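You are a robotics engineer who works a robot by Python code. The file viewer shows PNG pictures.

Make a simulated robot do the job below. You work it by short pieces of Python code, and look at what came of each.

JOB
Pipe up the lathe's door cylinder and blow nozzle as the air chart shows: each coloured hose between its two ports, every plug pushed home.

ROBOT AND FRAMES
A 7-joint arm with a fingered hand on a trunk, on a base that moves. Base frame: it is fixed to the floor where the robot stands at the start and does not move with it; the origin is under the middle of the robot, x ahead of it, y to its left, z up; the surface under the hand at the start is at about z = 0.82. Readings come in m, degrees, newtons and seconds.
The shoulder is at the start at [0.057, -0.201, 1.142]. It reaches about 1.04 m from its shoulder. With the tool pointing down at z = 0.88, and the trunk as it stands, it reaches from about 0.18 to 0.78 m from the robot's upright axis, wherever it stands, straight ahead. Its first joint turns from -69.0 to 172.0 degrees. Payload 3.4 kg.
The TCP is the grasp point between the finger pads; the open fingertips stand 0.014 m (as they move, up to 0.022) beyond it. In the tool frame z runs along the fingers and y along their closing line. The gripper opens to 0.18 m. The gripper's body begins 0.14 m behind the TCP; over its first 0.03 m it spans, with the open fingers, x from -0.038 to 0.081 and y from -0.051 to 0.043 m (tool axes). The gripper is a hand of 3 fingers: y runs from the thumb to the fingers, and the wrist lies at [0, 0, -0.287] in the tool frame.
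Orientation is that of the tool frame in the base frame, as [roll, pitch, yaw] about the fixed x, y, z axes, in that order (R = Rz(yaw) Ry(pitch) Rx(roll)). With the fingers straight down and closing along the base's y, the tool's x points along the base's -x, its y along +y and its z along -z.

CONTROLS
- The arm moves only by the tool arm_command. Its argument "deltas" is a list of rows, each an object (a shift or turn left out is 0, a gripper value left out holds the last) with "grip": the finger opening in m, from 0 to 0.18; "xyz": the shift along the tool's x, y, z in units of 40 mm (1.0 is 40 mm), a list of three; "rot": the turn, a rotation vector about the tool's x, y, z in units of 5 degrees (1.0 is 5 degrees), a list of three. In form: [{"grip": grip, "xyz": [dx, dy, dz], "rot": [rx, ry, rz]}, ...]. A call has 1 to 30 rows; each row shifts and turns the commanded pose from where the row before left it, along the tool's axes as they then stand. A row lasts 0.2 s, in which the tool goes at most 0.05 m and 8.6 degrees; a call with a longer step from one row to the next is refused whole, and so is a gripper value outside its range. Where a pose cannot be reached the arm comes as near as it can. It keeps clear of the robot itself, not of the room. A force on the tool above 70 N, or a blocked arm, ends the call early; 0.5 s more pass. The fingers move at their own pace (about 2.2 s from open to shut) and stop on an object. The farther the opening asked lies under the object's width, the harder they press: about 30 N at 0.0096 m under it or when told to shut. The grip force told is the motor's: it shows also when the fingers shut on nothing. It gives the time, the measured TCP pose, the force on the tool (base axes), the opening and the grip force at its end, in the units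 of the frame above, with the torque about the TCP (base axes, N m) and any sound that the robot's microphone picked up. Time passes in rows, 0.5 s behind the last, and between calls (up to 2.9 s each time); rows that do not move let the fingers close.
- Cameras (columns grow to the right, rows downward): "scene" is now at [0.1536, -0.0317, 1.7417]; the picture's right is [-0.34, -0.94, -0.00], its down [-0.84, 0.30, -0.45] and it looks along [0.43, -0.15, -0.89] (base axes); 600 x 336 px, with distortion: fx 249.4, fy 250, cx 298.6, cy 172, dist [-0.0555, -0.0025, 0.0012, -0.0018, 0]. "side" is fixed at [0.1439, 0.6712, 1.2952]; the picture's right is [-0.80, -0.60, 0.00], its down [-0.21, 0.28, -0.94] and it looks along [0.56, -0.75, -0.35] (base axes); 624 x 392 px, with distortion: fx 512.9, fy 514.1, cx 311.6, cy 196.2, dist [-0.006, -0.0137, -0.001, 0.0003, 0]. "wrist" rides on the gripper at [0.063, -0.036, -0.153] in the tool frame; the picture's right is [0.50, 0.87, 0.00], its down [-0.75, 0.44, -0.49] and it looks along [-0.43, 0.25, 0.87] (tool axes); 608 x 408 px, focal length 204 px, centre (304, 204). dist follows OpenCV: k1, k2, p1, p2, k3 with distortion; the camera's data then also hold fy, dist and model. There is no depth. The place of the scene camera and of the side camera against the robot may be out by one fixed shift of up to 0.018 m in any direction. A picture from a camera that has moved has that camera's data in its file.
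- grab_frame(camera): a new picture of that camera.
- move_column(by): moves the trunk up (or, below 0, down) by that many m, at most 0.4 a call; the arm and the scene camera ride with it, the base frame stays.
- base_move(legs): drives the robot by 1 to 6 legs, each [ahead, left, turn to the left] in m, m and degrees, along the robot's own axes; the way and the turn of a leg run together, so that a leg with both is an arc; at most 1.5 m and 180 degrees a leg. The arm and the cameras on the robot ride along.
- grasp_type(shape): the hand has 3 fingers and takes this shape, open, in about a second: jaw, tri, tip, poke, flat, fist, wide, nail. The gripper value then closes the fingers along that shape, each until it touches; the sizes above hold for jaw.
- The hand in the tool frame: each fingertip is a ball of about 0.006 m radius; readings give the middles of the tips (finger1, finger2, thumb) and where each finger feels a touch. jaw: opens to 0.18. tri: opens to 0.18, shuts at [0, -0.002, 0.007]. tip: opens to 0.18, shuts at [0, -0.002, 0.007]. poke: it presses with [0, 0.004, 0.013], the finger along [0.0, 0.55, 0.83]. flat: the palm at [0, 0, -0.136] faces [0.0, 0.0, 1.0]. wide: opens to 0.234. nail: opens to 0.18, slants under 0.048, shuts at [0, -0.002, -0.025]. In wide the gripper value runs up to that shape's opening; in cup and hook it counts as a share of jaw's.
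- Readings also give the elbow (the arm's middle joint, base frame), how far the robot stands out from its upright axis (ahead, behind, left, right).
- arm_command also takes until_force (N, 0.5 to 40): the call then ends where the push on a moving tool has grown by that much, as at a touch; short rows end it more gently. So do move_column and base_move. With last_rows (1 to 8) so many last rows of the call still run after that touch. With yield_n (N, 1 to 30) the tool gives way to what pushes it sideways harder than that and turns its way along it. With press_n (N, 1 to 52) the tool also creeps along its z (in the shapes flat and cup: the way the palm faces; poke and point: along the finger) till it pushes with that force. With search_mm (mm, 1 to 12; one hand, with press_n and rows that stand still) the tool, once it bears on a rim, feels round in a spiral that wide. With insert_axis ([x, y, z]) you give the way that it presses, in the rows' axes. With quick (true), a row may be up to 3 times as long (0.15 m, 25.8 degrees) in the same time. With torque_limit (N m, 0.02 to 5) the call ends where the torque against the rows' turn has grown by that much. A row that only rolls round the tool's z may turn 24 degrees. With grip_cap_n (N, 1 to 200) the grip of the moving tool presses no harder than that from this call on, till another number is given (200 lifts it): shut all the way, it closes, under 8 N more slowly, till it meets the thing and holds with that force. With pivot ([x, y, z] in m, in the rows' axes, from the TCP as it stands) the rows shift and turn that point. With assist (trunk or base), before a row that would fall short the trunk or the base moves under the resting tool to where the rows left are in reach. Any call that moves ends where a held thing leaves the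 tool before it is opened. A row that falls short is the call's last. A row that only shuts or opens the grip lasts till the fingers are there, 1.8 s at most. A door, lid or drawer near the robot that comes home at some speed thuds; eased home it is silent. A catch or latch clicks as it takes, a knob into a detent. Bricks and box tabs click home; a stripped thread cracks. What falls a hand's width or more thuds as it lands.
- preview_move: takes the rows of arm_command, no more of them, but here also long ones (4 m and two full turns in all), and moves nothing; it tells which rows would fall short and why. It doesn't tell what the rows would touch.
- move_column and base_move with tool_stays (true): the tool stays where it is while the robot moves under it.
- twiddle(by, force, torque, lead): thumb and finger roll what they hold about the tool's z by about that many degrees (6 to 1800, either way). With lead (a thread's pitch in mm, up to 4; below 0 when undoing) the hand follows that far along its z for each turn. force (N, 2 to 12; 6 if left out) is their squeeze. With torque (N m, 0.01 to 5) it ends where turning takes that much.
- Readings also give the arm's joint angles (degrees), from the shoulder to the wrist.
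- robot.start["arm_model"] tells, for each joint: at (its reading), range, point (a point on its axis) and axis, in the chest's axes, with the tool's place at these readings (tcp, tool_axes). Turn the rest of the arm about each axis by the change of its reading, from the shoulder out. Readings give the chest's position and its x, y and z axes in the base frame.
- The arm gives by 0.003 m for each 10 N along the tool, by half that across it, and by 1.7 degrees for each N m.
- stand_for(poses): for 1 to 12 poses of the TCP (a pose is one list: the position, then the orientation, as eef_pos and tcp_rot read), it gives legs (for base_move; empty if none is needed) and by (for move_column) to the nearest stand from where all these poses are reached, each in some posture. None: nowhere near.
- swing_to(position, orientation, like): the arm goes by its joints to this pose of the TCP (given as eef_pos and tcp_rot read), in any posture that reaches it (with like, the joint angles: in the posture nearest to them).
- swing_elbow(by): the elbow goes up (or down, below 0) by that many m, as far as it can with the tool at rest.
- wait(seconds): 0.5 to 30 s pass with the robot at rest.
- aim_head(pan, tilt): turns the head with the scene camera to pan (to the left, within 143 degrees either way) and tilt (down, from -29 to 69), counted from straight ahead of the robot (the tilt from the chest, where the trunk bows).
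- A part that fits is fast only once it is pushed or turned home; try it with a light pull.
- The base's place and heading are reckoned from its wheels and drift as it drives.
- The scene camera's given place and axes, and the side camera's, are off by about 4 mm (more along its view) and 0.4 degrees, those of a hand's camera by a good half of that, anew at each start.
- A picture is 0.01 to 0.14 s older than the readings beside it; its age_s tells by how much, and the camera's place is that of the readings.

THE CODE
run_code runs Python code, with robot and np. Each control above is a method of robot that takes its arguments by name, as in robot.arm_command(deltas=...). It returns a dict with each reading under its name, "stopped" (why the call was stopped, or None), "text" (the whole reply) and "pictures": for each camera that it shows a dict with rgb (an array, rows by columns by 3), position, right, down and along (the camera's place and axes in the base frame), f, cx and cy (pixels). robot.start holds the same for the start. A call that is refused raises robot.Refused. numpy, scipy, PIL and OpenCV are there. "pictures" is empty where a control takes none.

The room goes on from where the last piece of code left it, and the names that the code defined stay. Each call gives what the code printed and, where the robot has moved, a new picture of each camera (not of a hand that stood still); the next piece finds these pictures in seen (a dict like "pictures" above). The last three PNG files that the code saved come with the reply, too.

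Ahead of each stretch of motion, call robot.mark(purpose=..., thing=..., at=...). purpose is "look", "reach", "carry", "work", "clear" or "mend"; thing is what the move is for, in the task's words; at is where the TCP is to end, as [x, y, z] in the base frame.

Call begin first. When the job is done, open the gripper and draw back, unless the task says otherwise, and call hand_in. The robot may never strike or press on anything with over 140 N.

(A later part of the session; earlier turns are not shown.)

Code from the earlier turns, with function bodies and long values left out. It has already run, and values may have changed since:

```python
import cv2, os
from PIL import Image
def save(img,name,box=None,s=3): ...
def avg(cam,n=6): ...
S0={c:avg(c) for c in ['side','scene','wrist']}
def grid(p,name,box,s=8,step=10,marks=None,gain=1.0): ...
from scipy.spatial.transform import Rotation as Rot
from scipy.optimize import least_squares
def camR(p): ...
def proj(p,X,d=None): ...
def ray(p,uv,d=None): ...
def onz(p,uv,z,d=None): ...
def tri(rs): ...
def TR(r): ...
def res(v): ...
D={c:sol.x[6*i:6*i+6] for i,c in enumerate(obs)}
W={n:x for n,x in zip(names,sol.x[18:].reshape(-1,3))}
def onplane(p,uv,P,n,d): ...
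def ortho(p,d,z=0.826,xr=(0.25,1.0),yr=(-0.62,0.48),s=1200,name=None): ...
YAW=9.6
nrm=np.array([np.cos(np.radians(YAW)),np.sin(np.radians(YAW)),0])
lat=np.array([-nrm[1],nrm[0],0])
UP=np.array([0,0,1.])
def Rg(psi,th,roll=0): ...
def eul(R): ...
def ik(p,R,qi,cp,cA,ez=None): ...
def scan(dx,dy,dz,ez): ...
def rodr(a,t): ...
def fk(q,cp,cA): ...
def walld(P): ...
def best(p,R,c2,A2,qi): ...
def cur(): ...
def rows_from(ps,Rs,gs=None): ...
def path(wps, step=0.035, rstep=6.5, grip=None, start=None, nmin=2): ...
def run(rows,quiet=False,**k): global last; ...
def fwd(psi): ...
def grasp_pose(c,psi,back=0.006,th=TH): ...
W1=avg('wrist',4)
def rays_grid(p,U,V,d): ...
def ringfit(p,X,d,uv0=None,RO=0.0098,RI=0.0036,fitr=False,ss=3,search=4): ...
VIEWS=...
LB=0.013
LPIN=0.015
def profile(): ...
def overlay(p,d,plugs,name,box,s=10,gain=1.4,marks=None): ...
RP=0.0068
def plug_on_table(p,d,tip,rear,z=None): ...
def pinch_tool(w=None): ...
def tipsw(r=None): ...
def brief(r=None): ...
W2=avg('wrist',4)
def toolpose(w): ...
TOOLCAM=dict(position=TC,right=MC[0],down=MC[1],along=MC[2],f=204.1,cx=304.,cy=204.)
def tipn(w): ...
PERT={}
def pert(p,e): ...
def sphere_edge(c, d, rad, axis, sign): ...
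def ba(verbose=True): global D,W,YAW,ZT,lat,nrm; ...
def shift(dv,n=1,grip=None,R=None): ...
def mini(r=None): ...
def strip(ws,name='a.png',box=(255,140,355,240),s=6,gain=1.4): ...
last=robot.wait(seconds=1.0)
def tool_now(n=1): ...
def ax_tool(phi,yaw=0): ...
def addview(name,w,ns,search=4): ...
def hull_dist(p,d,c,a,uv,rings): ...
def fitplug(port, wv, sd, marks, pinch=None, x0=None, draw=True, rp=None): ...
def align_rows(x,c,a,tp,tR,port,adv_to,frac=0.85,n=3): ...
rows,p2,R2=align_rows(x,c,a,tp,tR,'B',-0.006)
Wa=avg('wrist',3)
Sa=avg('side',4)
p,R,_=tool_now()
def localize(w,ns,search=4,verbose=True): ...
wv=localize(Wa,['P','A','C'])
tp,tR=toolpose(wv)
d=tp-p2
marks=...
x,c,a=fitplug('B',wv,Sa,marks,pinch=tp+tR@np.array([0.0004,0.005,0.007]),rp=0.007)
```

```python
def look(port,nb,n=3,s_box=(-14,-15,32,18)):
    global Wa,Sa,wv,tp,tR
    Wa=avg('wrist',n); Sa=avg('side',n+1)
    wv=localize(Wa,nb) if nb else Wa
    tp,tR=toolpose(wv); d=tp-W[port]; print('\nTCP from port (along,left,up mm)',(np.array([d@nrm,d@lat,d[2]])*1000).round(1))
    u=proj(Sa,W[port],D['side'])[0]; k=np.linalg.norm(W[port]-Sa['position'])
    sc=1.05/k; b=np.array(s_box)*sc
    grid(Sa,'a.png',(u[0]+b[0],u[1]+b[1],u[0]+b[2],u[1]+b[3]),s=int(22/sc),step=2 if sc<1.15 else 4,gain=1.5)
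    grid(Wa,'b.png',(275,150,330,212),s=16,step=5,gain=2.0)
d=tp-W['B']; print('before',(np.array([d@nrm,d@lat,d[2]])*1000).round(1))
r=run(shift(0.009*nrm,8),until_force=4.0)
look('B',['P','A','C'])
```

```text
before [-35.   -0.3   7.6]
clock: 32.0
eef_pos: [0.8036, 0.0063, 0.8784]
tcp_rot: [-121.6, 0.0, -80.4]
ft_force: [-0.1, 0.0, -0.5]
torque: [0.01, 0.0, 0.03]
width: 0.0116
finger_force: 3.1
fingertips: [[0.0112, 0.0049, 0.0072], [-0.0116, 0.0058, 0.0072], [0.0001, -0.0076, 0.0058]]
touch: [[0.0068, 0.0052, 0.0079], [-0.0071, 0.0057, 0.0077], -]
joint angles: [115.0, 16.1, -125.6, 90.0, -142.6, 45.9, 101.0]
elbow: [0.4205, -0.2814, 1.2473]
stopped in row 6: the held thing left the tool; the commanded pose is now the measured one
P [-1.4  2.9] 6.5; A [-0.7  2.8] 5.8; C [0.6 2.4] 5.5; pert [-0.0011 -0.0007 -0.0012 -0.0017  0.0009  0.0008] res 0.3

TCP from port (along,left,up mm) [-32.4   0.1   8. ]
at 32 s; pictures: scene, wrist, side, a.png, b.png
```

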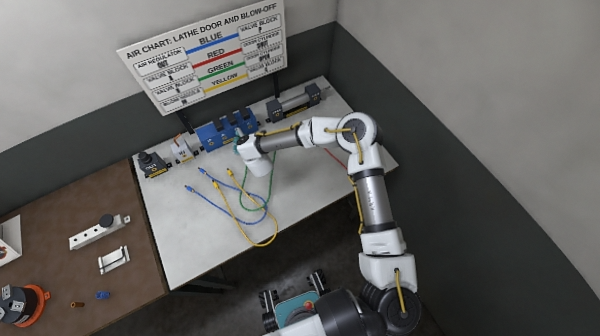

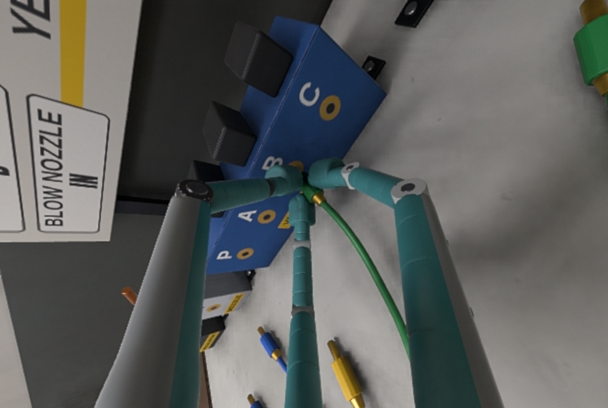

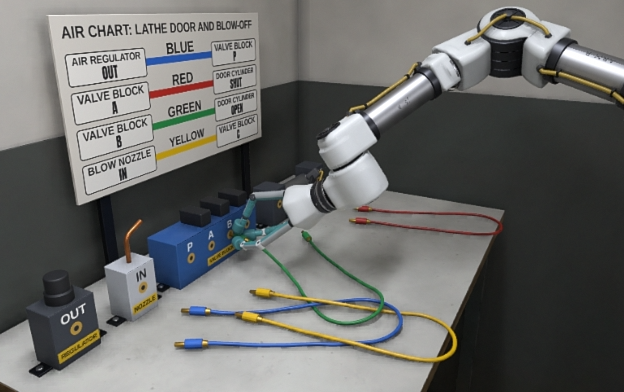

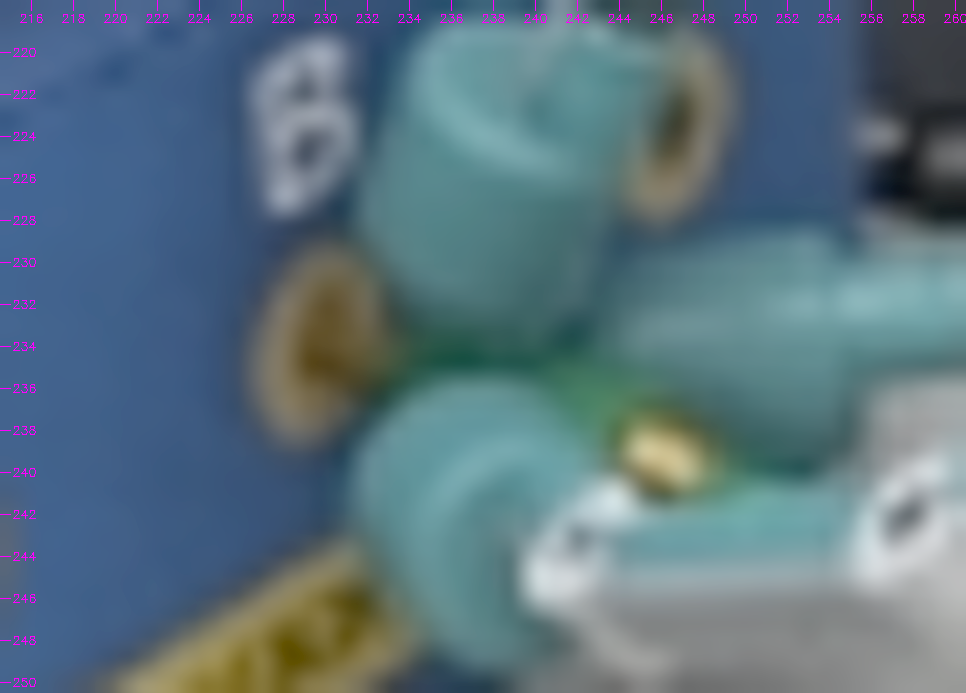

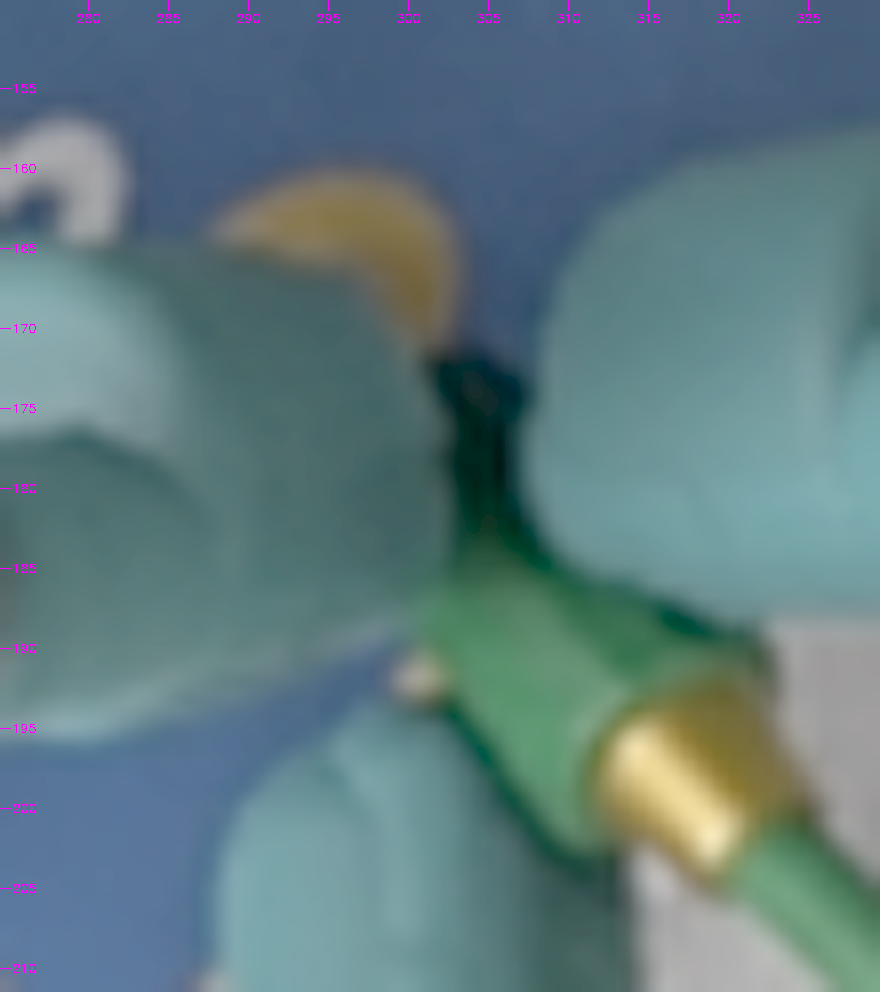

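```python
Sb=avg('side',10)
def match(a,b,box):
    x0,y0,x1,y1=box; A=a['rgb'][y0:y1,x0:x1].reshape(-1,3).astype(float); B=b['rgb'][y0:y1,x0:x1].reshape(-1,3).astype(float)
    return B.sum(0)/A.sum(0)
g=match(S0['side'],Sb,(180,238,218,265)); ref=np.clip(S0['side']['rgb']*g,0,255)
bx=(222,224,240,244)
def big(im,s=36,interp=cv2.INTER_CUBIC): return cv2.resize(im[bx[1]:bx[3],bx[0]:bx[2]].astype(np.uint8),None,fx=s,fy=s,interpolation=interp)
dif=np.clip(128+2.0*(Sb['rgb'].astype(float)-ref),0,255)
Image.fromarray(np.hstack([big(np.clip(ref*1.6,0,255)),big(np.clip(Sb['rgb']*1.6,0,255)),big(dif)])).save('a.png')
w6=pert(VIEWS['w6']['p'],PERT['w6'])
grid(w6,'b.png',(510,0,608,110),s=10,gain=1.3)
print(np.round(Sb['rgb'][229:240,226:236,0].astype(float)-ref[229:240,226:236,0]).astype(int))
```

```text
[[-11 -15 -16 -23 -33 -33  -7  13  15  13]
 [-12 -13 -23 -38 -52 -53 -36   1  13  14]
 [-12 -16 -33 -51 -58 -61 -52 -19   3  12]
 [-12 -18 -41 -42 -33 -45 -53 -30 -11  -2]
 [-15 -24 -38 -17  15 -24 -54 -24 -16 -12]
 [-14 -25 -34  -9  17 -32 -53 -13 -11 -17]
 [-14 -23 -33 -16 -17 -63 -48 -12 -15 -19]
 [-13 -23 -35 -35 -52 -76 -38 -22 -10   7]
 [-12 -19 -32 -45 -57 -45 -26  -8  21  30]
 [ -9 -14 -24 -36 -41 -29  -9  23  30  28]
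 [-10  -8 -15 -21 -25 -21  16  27  26  26]]
at 32 s; pictures: a.png, b.png
```

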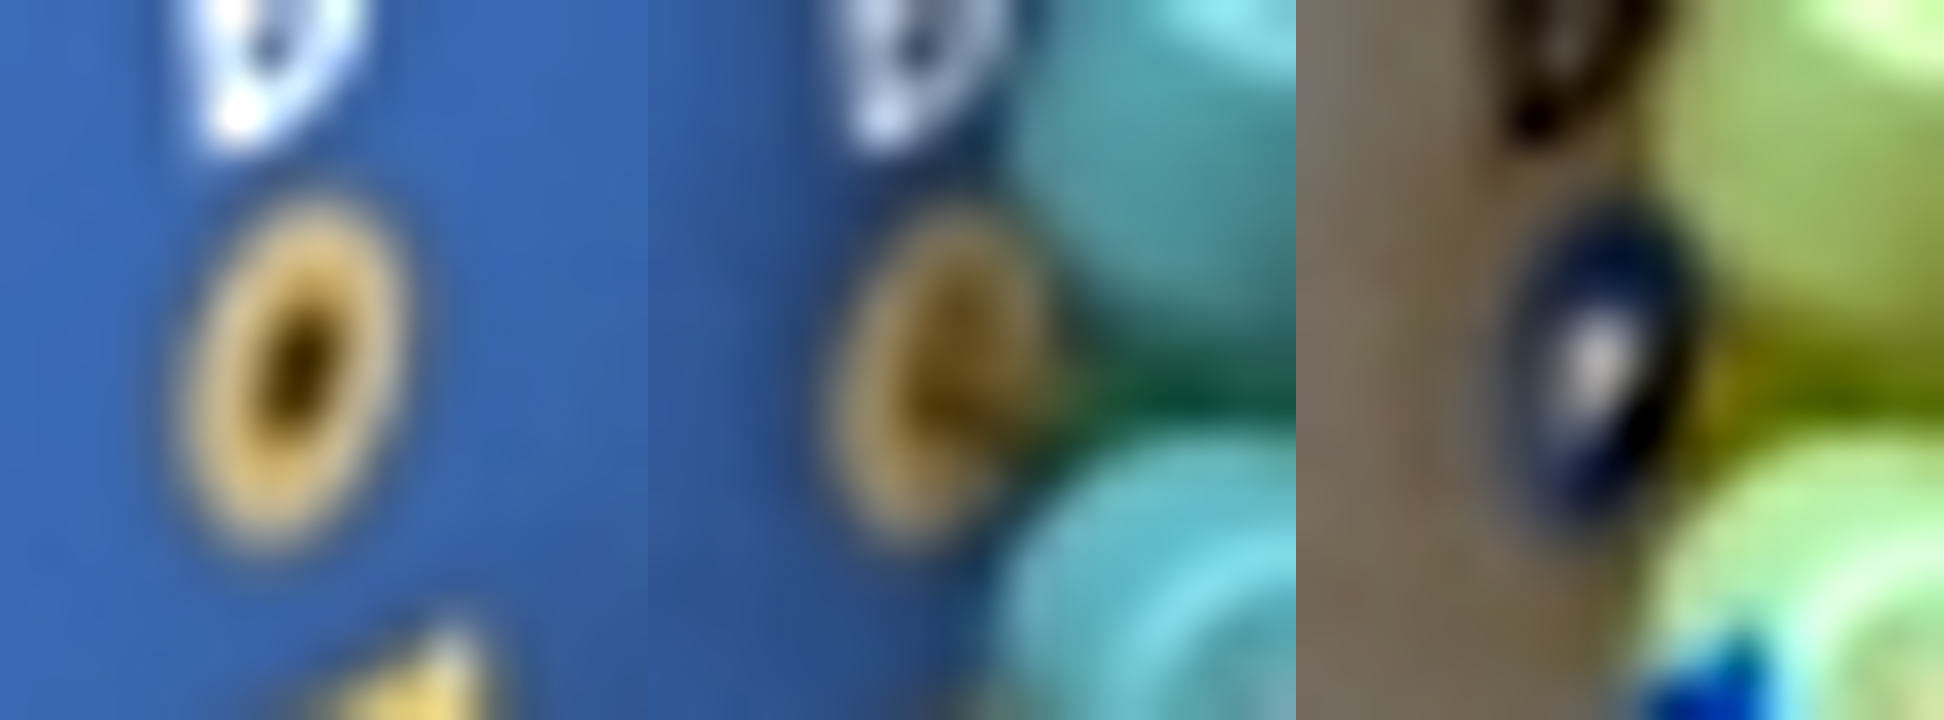

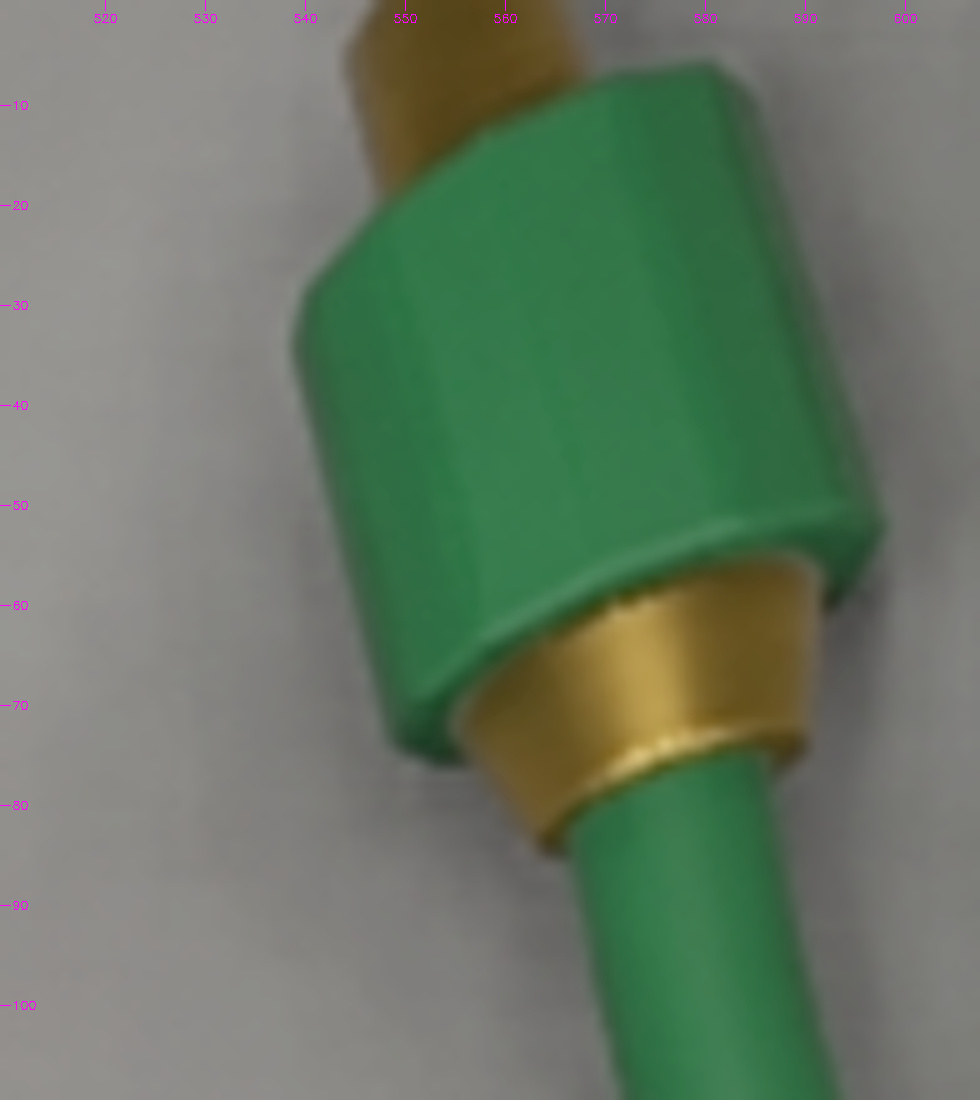

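```python
def ringpts(p,d,c,a,q,r,n=90):
    u=np.cross(a,UP);u/=np.linalg.norm(u);w=np.cross(a,u); t=np.linspace(0,2*np.pi,n)
    return proj(p,c+a*q+r*(np.outer(np.cos(t),u)+np.outer(np.sin(t),w)),d)
w2=pert(W2,PERT['w2']); w1=pert(W1,PERT['w1'])
def f(v):
    lb,rp,lp,rpin,lf,r1,r2=v[:7]/1000; out=[]
    z=ZT+rp*0.98+v[13]/1000
    for k,(p,pts) in enumerate([(w6,dict(body=[(538.7,34),(540,29),(557,13),(571,6.5),(581,5.5),(585,11),(592,33),(598,52),(548,72),(543.5,54),(554,76)],pin=[(544,6),(547.5,19),(546.5,0),(565,0),(568,8)],fer=[(555,72),(559,79),(563.5,84.5),(591.5,61),(590,74)])),
        (w2,dict(body=[(345.8,98),(347,92),(351.5,86.5),(357,84.3),(362,86),(372,92.5),(381,99),(383.5,104),(367,119.6),(357,111.6),(348,103.8)],pin=[(341.5,89),(343,85),(346.5,83.3),(350,85.3),(344,93)],fer=[(386,110),(378,121.2),(384,106.5)]))]):
        c=np.array([v[7+3*k]/1000,v[8+3*k]/1000,z]); a=fwd(v[9+3*k])
        R_={'body':[(lb,rp-.0006),(lb-.0006,rp),(-lb+.0006,rp),(-lb,rp-.0006)],'pin':[(lb+lp,rpin-.001),(lb+lp-.0012,rpin),(lb,rpin)],'fer':[(-lb,r1),(-lb-lf,r2)]}
        for part,uvs in pts.items():
            for uv in uvs: out.append(hull_dist(p,D['wrist'],c,a,uv,R_[part])/(0.8 if k==0 else 0.35))
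    out+=[(v[7]-v[10])/3,(v[8]-v[11])/3,v[13]/0.5]
    return np.array(out)
s=least_squares(f,[13,6.8,15,3.2,8,5.5,3.8,763,-150,-36,763,-150,-36,0.]); print(s.x.round(2),np.sqrt(np.mean(s.fun**2)))
print(np.sqrt(np.diag(np.linalg.inv(s.jac.T@s.jac))).round(2))
```

```text
[  13.07    7.16   14.86    3.2     7.35    5.35    4.11  760.34 -147.18  -32.07  761.53 -148.46  -35.45   -0.09] 0.38512821735138564
[0.21 0.07 0.41 0.1  0.64 0.19 0.23 0.31 0.26 0.22 0.46 0.34 0.21 0.49]
at 32 s; pictures: none, as the robot has not moved
```

```python
RP=0.00715
def profile(): return [(LB+LPIN,0.0022),(LB+LPIN-0.0012,0.0032),(LB,0.0032),(LB,RP),(-LB,RP),(-LB,0.00535),(-LB-0.0074,0.0041)]
PARTS={'body':[(LB,RP-.0006),(LB-.0006,RP),(-LB+.0006,RP),(-LB,RP-.0006)],'pin':[(LB+LPIN,0.0022),(LB+LPIN-.0012,0.0032),(LB,0.0032)],'fer':[(-LB,0.00535),(-LB-0.0074,0.0041)]}
def fitplug(port,wv,sd,marks,pinch=None,x0=None,draw=True,prior=None):
    def pose(x):
        tip=W[port]+(x[0]*nrm+x[1]*lat+x[2]*UP)/1000
        a=np.cos(np.radians(x[4]))*fwd(YAW+x[3])+np.sin(np.radians(x[4]))*UP
        return tip-(LB+LPIN)*a,a
    def f(x):
        c,a=pose(x); out=[x[3]/15,x[4]/15]
        for m in marks:
            p,d=(wv,D['wrist']) if m[0]=='w' else (sd,D['side'])
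            if m[1]=='pt': out+=list((proj(p,c+a*m[3]/1000,d)[0]-m[2])/m[4])
            elif m[1]=='line':
                A,B=proj(p,[c,c+a*0.02],d); e=(B-A)/np.linalg.norm(B-A); q=np.array(m[2])-A; out.append((e[0]*q[1]-e[1]*q[0])/m[3])
            else: out.append(hull_dist(p,d,c,a,m[2],PARTS[m[1]])/m[3])
        if pinch is not None:
            q=pinch-c; out+=list((q-(q@a)*a)/0.0008)
        return np.array(out)
    s=least_squares(f,x0 if x0 is not None else [-10,0,0,0,0.]); c,a=pose(s.x)
    cov=np.linalg.inv(s.jac.T@s.jac)
    print('tip along,left,up [mm], yaw,pitch',s.x.round(1),'+-',np.sqrt(np.diag(cov)).round(1),'res',s.fun.round(1))
    if pinch is not None: print('pinch along plug',round((pinch-c)@a*1000,1))
    if draw:
        u=proj(wv,c,D['wrist'])[0]; overlay(wv,D['wrist'],[(c,a)],'a.png',(u[0]-35,u[1]-40,u[0]+30,u[1]+30),s=12,gain=1.7)
        u=proj(sd,c,D['side'])[0]; overlay(sd,D['side'],[(c,a)],'b.png',(u[0]-26,u[1]-16,u[0]+20,u[1]+16),s=20,gain=1.4)
    return s.x,c,a
marks=[('s','line',(231.0,234.2),0.4),('s','pt',(246.2,239.3),-16.5,0.5),('w','pt',(322.3,202.2),-20.4,0.7)]+[('w','body',uv,0.5) for uv in [(302.5,171.3),(306,172.3),(302.5,194),(308.5,201.7),(323.3,191),(321.5,188.7)]]+[('w','fer',uv,0.5) for uv in [(325.7,199.5),(319,205.3),(323.5,194),(313,201)]]
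x,c,a=fitplug('B',wv,Sb,marks,pinch=tp+tR@np.array([0.0,0.0052,0.007]),x0=[2,0,0,0,3])
```

```text
tip along,left,up [mm], yaw,pitch [2.3 0.5 1.1 1.2 5.2] +- [0.5 0.6 0.9 1.  1.5] res [ 0.1  0.3 -0.7  2.  -0.1 -1.1 -0.7  0.1  0.2  0.7  1.9  0.6 -0.1 -0.  -0.7  1.3 -0.9 -0.2  0.3  2. ]
pinch along plug -3.4
at 32 s; pictures: a.png, b.png
```

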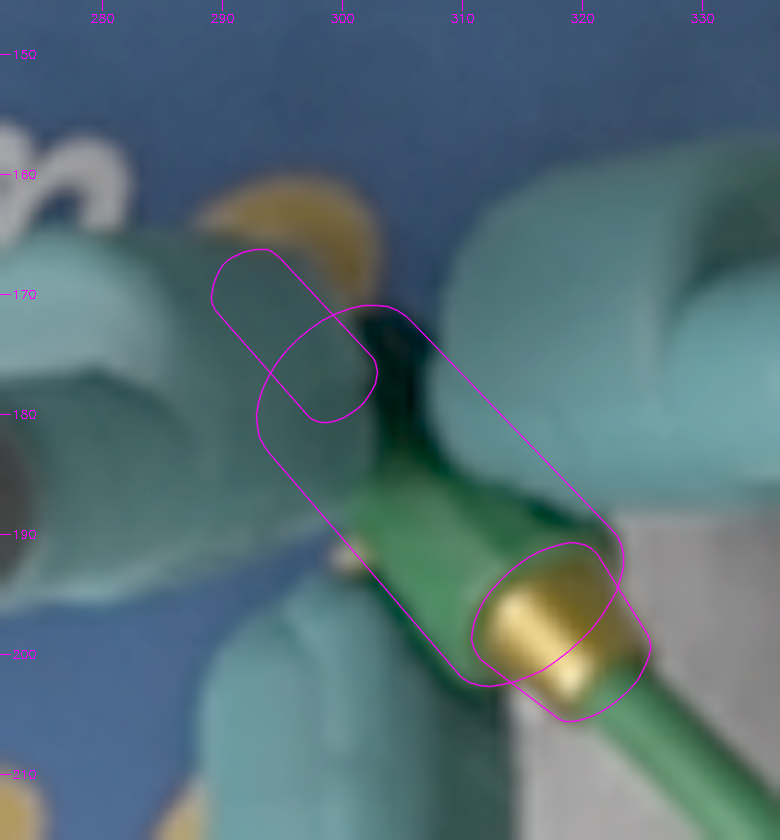

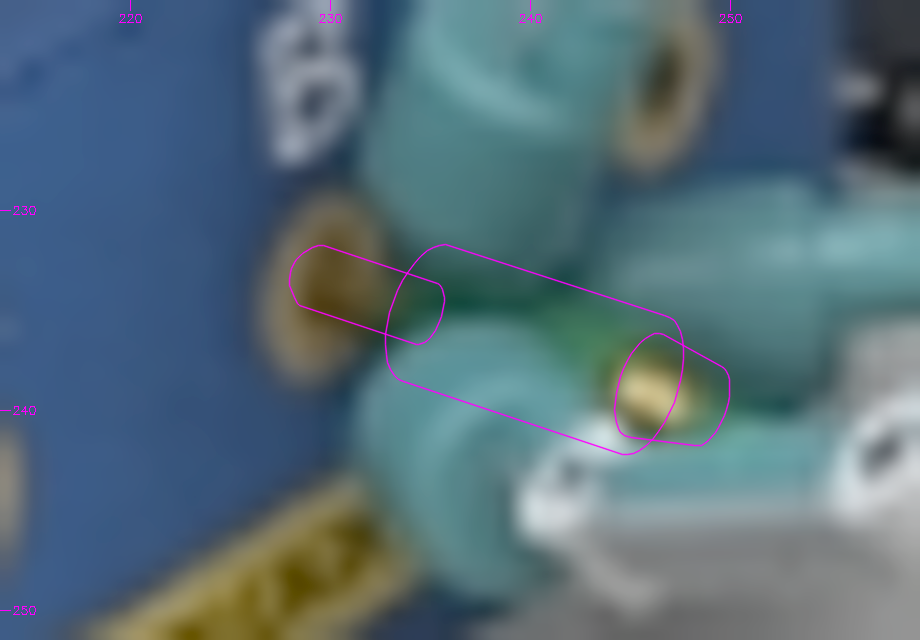

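```python
r=run(shift(0.002*UP,1)+[{},{},{}],quiet=True,grip_cap_n=5); mini(); print(r.get('mean force'))
look('B',['P','A','C'])
```

```text
33.8 w 0.009 F 0.1 ft [-0.7, -0.5, 1.4] tips [[9.1, 5.7, 7.8], [-10.4, 5.0, 7.8], [0.0, -10.6, 7.2]] touch [[0.0057, 0.0083, 0.0097], [-0.0059, 0.0089, 0.01], None] None
[-0.67, -0.09, 0.59]
P [ 0.9 -0.5] 5.7; A [ 0.6 -0.6] 5.2; C [-0.1 -0.6] 4.6; pert [ 0.0007  0.0003 -0.0001 -0.0003 -0.0004 -0.    ] res 0.3

TCP from port (along,left,up mm) [-32.6  -0.2   9.2]
at 34 s; pictures: scene, wrist, side, a.png, b.png
```

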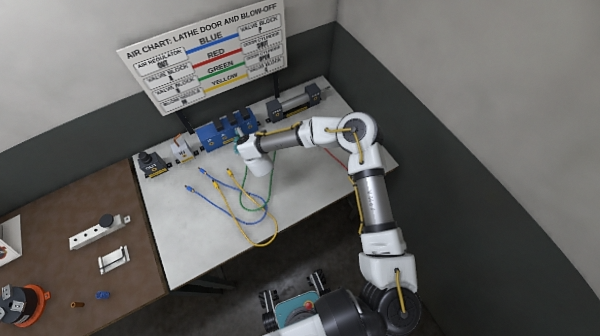

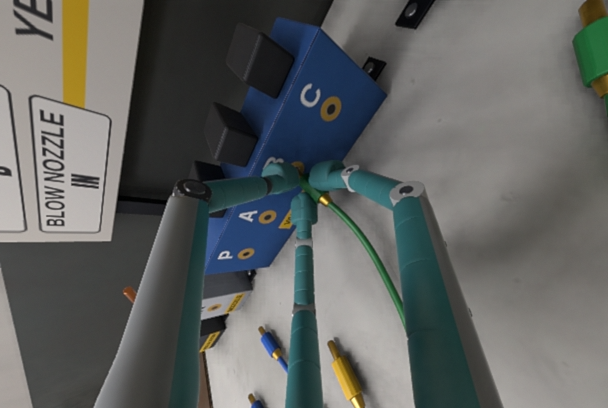

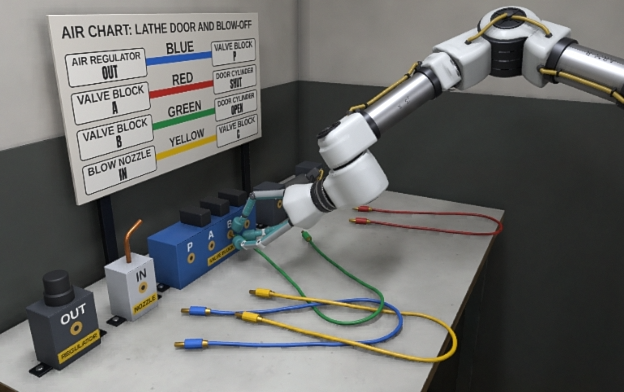

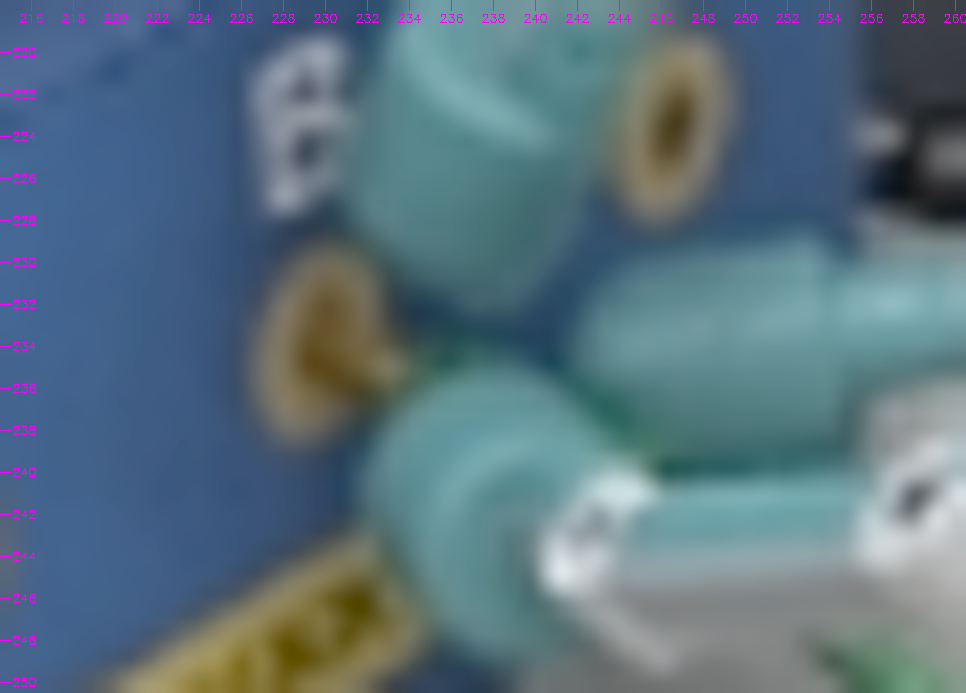

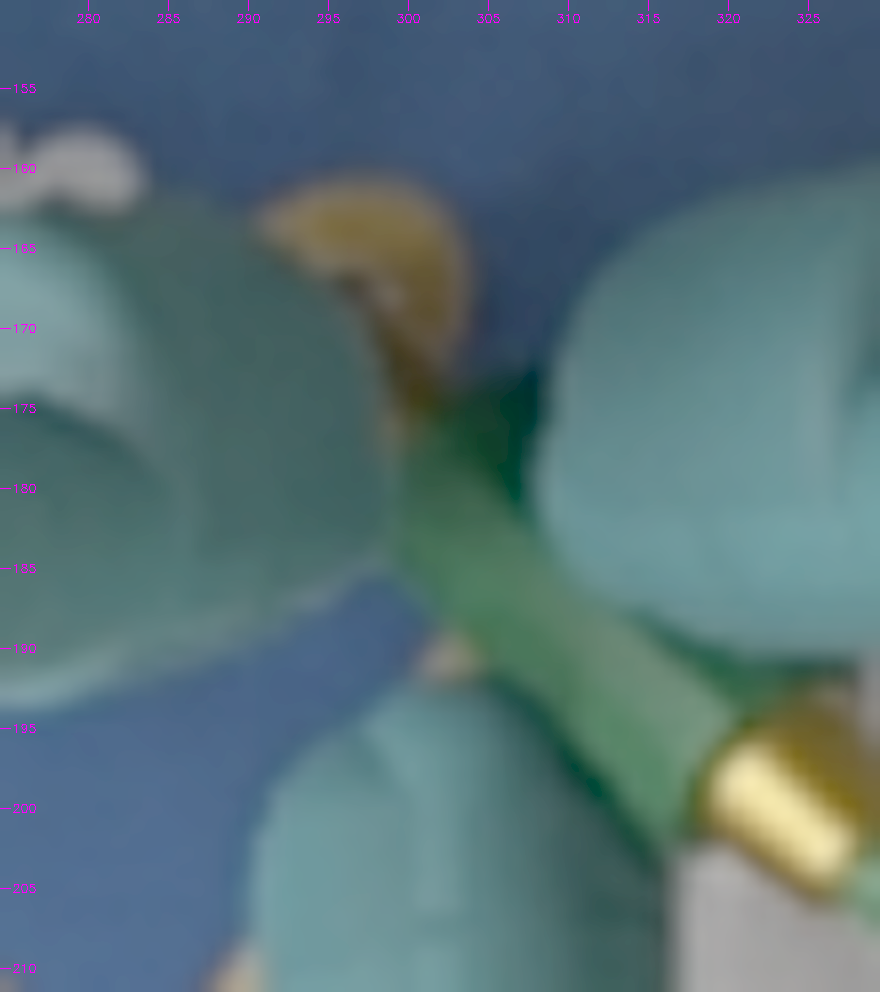

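```python
robot.mark(purpose='mend',thing='green hose, plug in valve block B',at=[0.798,0.005,0.871])
r=run([{'grip':0.024},{}],quiet=True); mini()
look('B',['P','A','C'])
```

```text
34.7 w 0.0231 F 0.2 ft [1.3, -1.3, -0.2] tips [[16.8, 9.5, 7.4], [-15.7, 9.5, 8.0], [-0.5, -17.5, 6.7]] touch None None
P [ 0.9 -0.4] 5.5; A [ 0.7 -0.5] 5.5; C [-0.1 -0.4] 5.1; pert [ 0.0007  0.0003 -0.0002 -0.0001 -0.0002 -0.0002] res 0.4

TCP from port (along,left,up mm) [-32.2  -0.1   8.6]
at 35 s; pictures: scene, wrist, side, a.png, b.png
```

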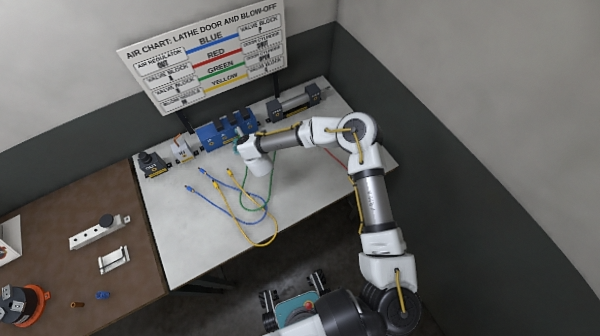

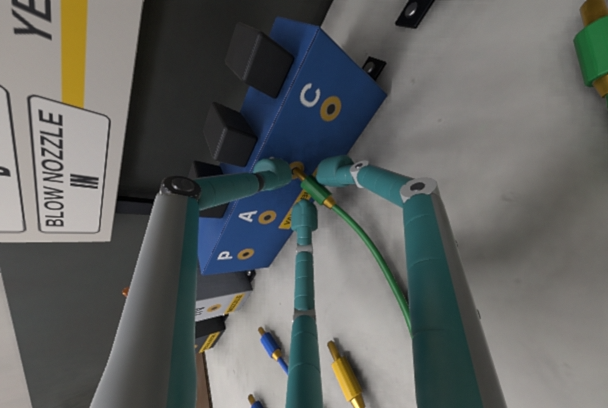

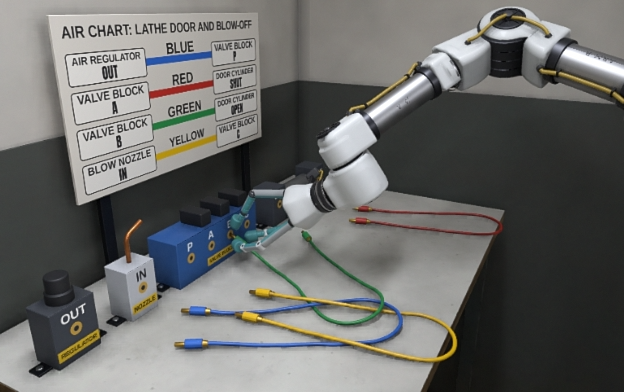

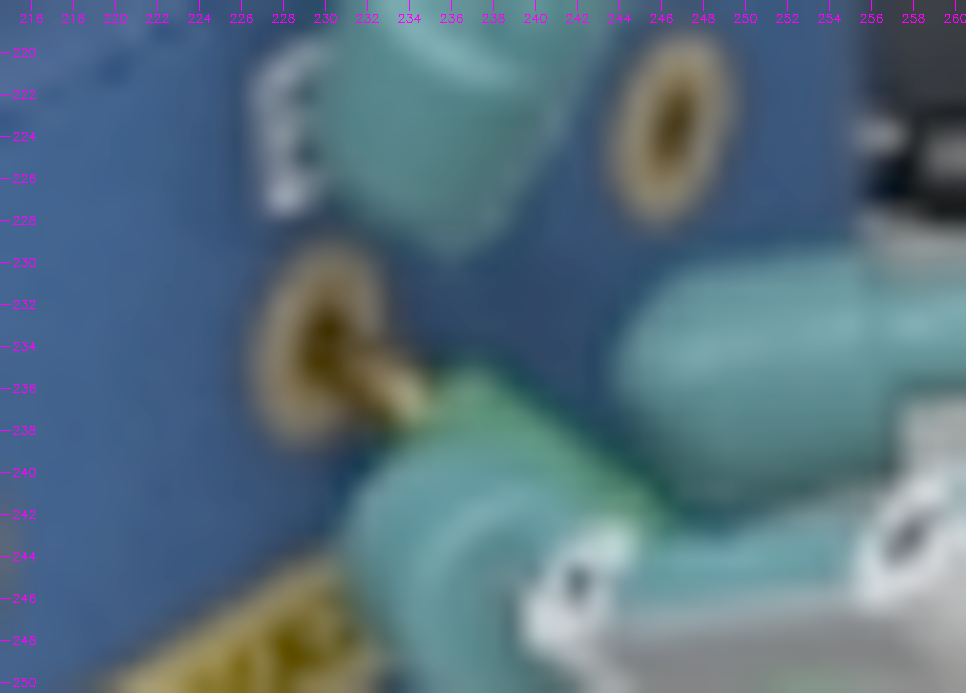

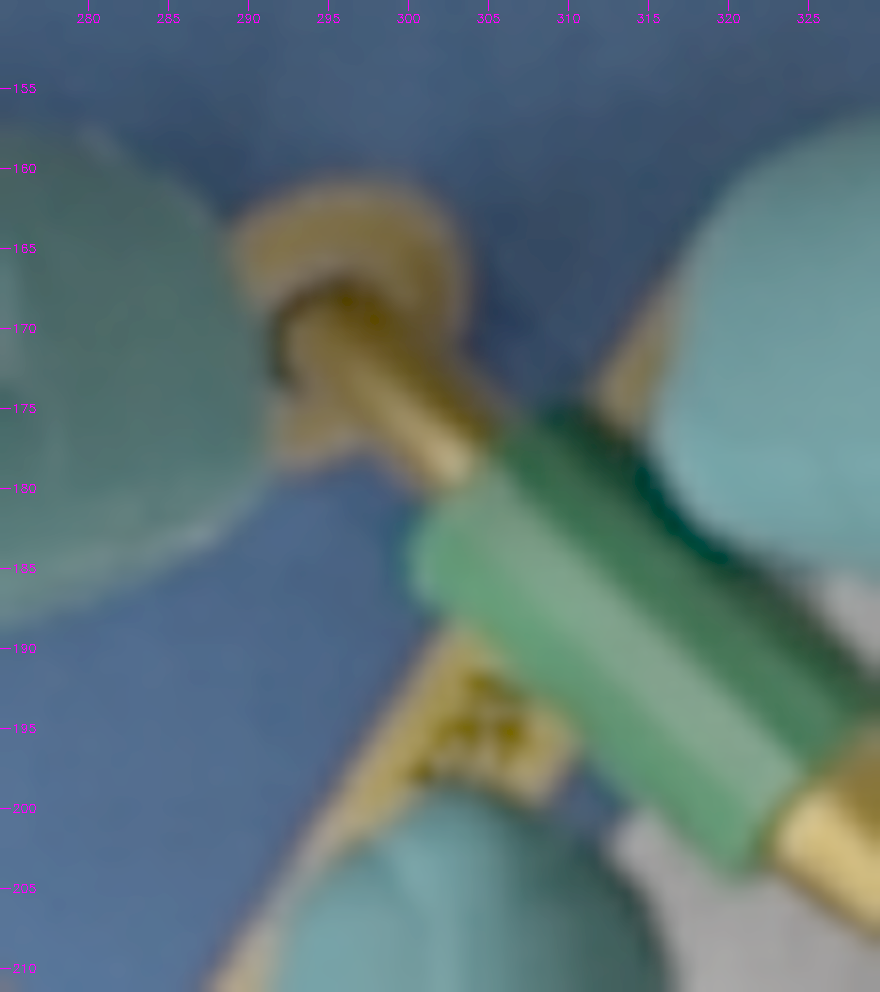

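```python
marks=[('s','line',(232.5,235.6),0.4),('s','body',(237,235),0.5),('s','body',(242,238),0.5),('s','pt',(235.5,237.7),13,0.8)]+[('w','body',uv,0.5) for uv in [(299.8,185),(301,181),(309,175),(311.5,175.5),(305,191),(313,199),(320.5,204.7),(325,188)]]+[('w','pin',uv,0.5) for uv in [(292.5,171.5),(295.5,167.8),(299.5,179),(304.5,174)]]
x,c,a=fitplug('B',wv,Sa,marks,x0=[1,0,0,0,18])
overlay(wv,D['wrist'],[(c,a)],'c.png',(270,140,430,340),s=6,gain=1.5)
```

```text
tip along,left,up [mm], yaw,pitch [ 0.3 -0.6 -0.2 -3.2 21.3] +- [0.5 0.4 0.6 0.9 1.6] res [-0.2  1.4  0.2 -0.2  0.1 -0.2  0.  -0.   0.1 -1.  -0.7 -0.2 -0.1 -0.7 -0.2  0.5 -0.1 -0.5  0.5]
at 35 s; pictures: a.png, b.png, c.png
```

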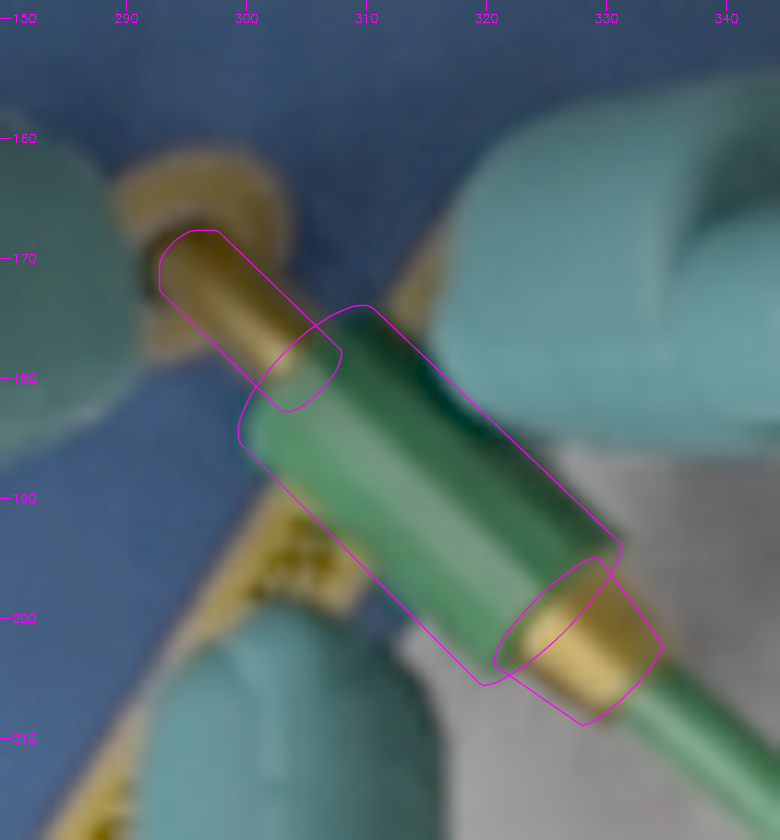

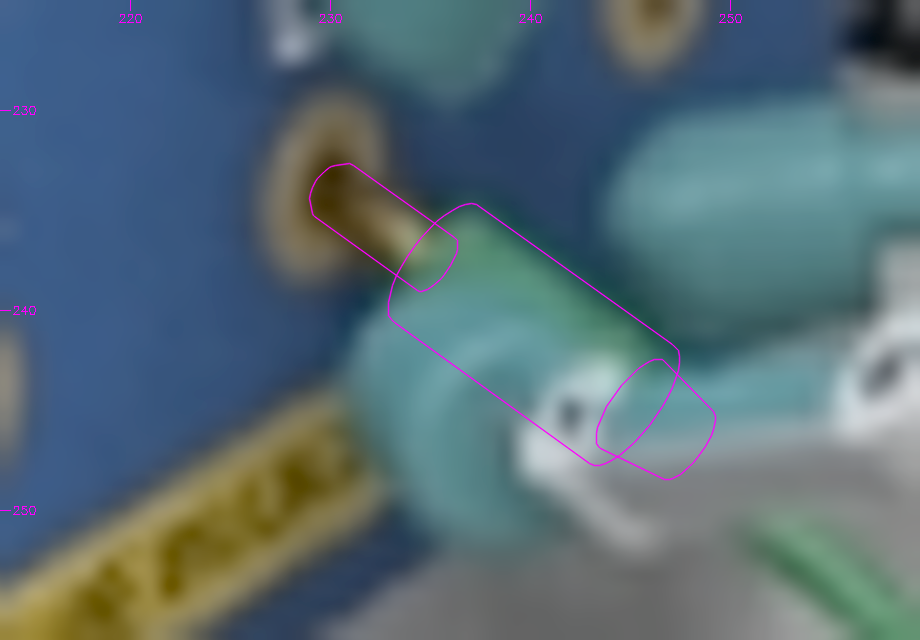

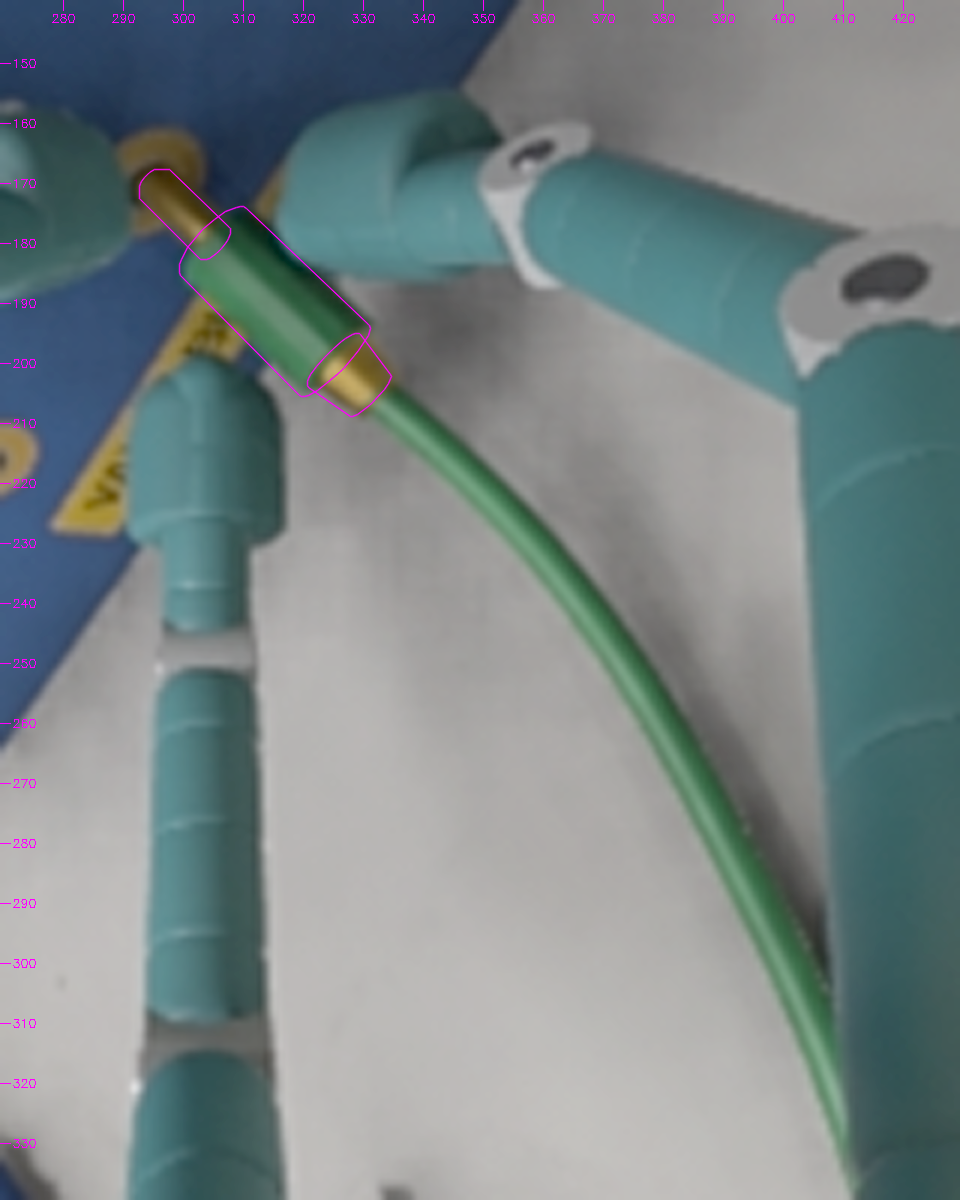

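```python
def armnow(r=None):
    r=r or last; return fk(np.array(r['joint angles']),np.array(r['chest position']),np.array(r['chest axes']))
a_,B_,pts,ax=armnow(); off=tp-a_; wc=pts[5]+off; print(wc,ax[5])
def cyl(c,a,q0_,q1_,r):
    u=np.cross(a,[1,0,0]);u/=np.linalg.norm(u);w=np.cross(a,u); t=np.linspace(0,2*np.pi,24)
    return np.concatenate([c+a*q+r*(np.outer(np.cos(t),u)+np.outer(np.sin(t),w)) for q in (q0_,q1_)])
sg=-np.sign(ax[5][2])
Pc=cyl(wc,ax[5]*sg,0,0.05,0.042); print('lowest',Pc[:,2].min()-ZT)
grid(Sa,'a.png',(220,100,430,270),s=6,step=20,marks=proj(Sa,np.r_[Pc,[wc]],D['side']))
```

```text
[ 0.5616 -0.0344  1.0287] [-0.4745 -0.2729 -0.8368]
lowest 0.14159034289925843
at 35 s; pictures: a.png
```

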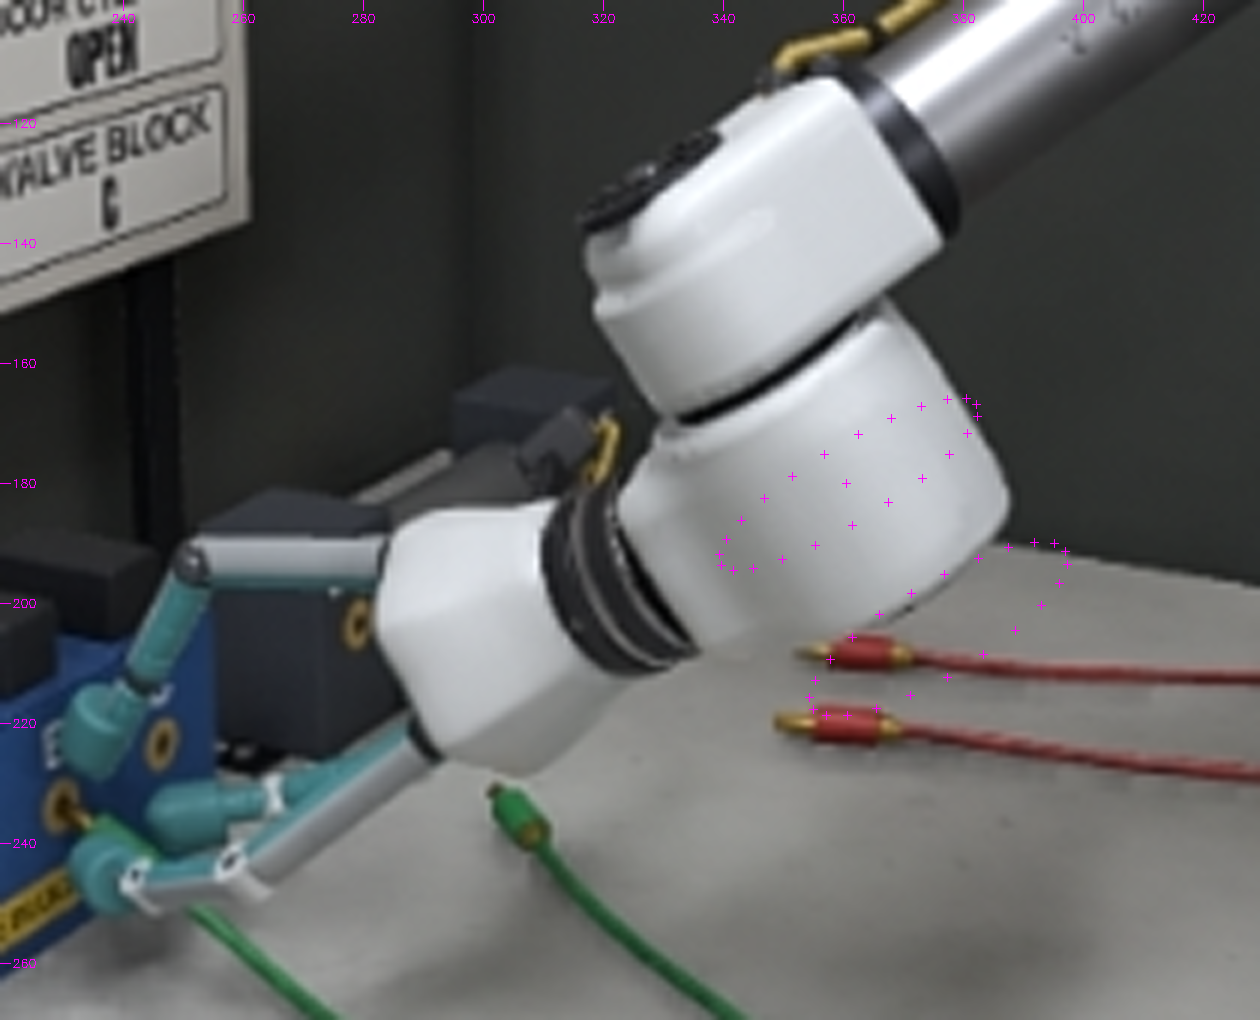

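```python
def goto(p2,R2,step=0.008,rstep=5,grip=None,via=(),nmin=2):
    return path(list(via)+[(p2,R2)],step=step,rstep=rstep,grip=grip,start=(tp,tR),nmin=nmin)
TH2=77
R2=Rg(YAW-1.5,TH2); nu=np.cross(a,np.cross(UP,a)); nu/=np.linalg.norm(nu)
Q=c-0.0065*a+0.0005*nu; p2=Q-R2@np.array([0,0,0.007])
rows=goto(p2,R2,grip=0.028); print(len(rows),robot.preview_move(deltas=rows)['text'])
r=run(rows,quiet=True); mini()
look('B',['P','A','C']); d=p2-W['B']; print('wanted',(np.array([d@nrm,d@lat,d[2]])*1000).round(1))
overlay(wv,D['wrist'],[(c,a)],'b.png',(260,140,350,230),s=10,gain=1.6,marks=proj(TOOLCAM,last['fingertips'],D['wrist']))
```

```text
5 would fall short: row 5 (row 5: joint 3, 5 at its end (1 is at the shoulder); short by 0.003 m and 3.0 degrees; another posture of the arm reaches the last pose; with assist the robot looks for a place from which the rows are in reach)
fingertips at the last pose, as now bent (base frame): [[0.804, -0.008, 0.848], [0.8, 0.023, 0.848], [0.807, 0.008, 0.876]]
36.3 w 0.0272 F 0.0 ft [0.6, -0.5, 0.2] tips [[18.6, 11.3, 8.7], [-18.2, 9.6, 8.1], [-0.1, -19.6, 6.9]] touch None None
P [0.1 2.1] 5.1; A [0.1 2.1] 4.9; C [0.3 2. ] 5.7; pert [-0.0001 -0.0003 -0.0017 -0.0007  0.0009 -0.0002] res 0.2

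TCP from port (along,left,up mm) [-37.9   1.6  -7.7]
wanted [-38.8   1.4 -10.6]
at 36 s; pictures: scene, wrist, side, a.png, b.png
```

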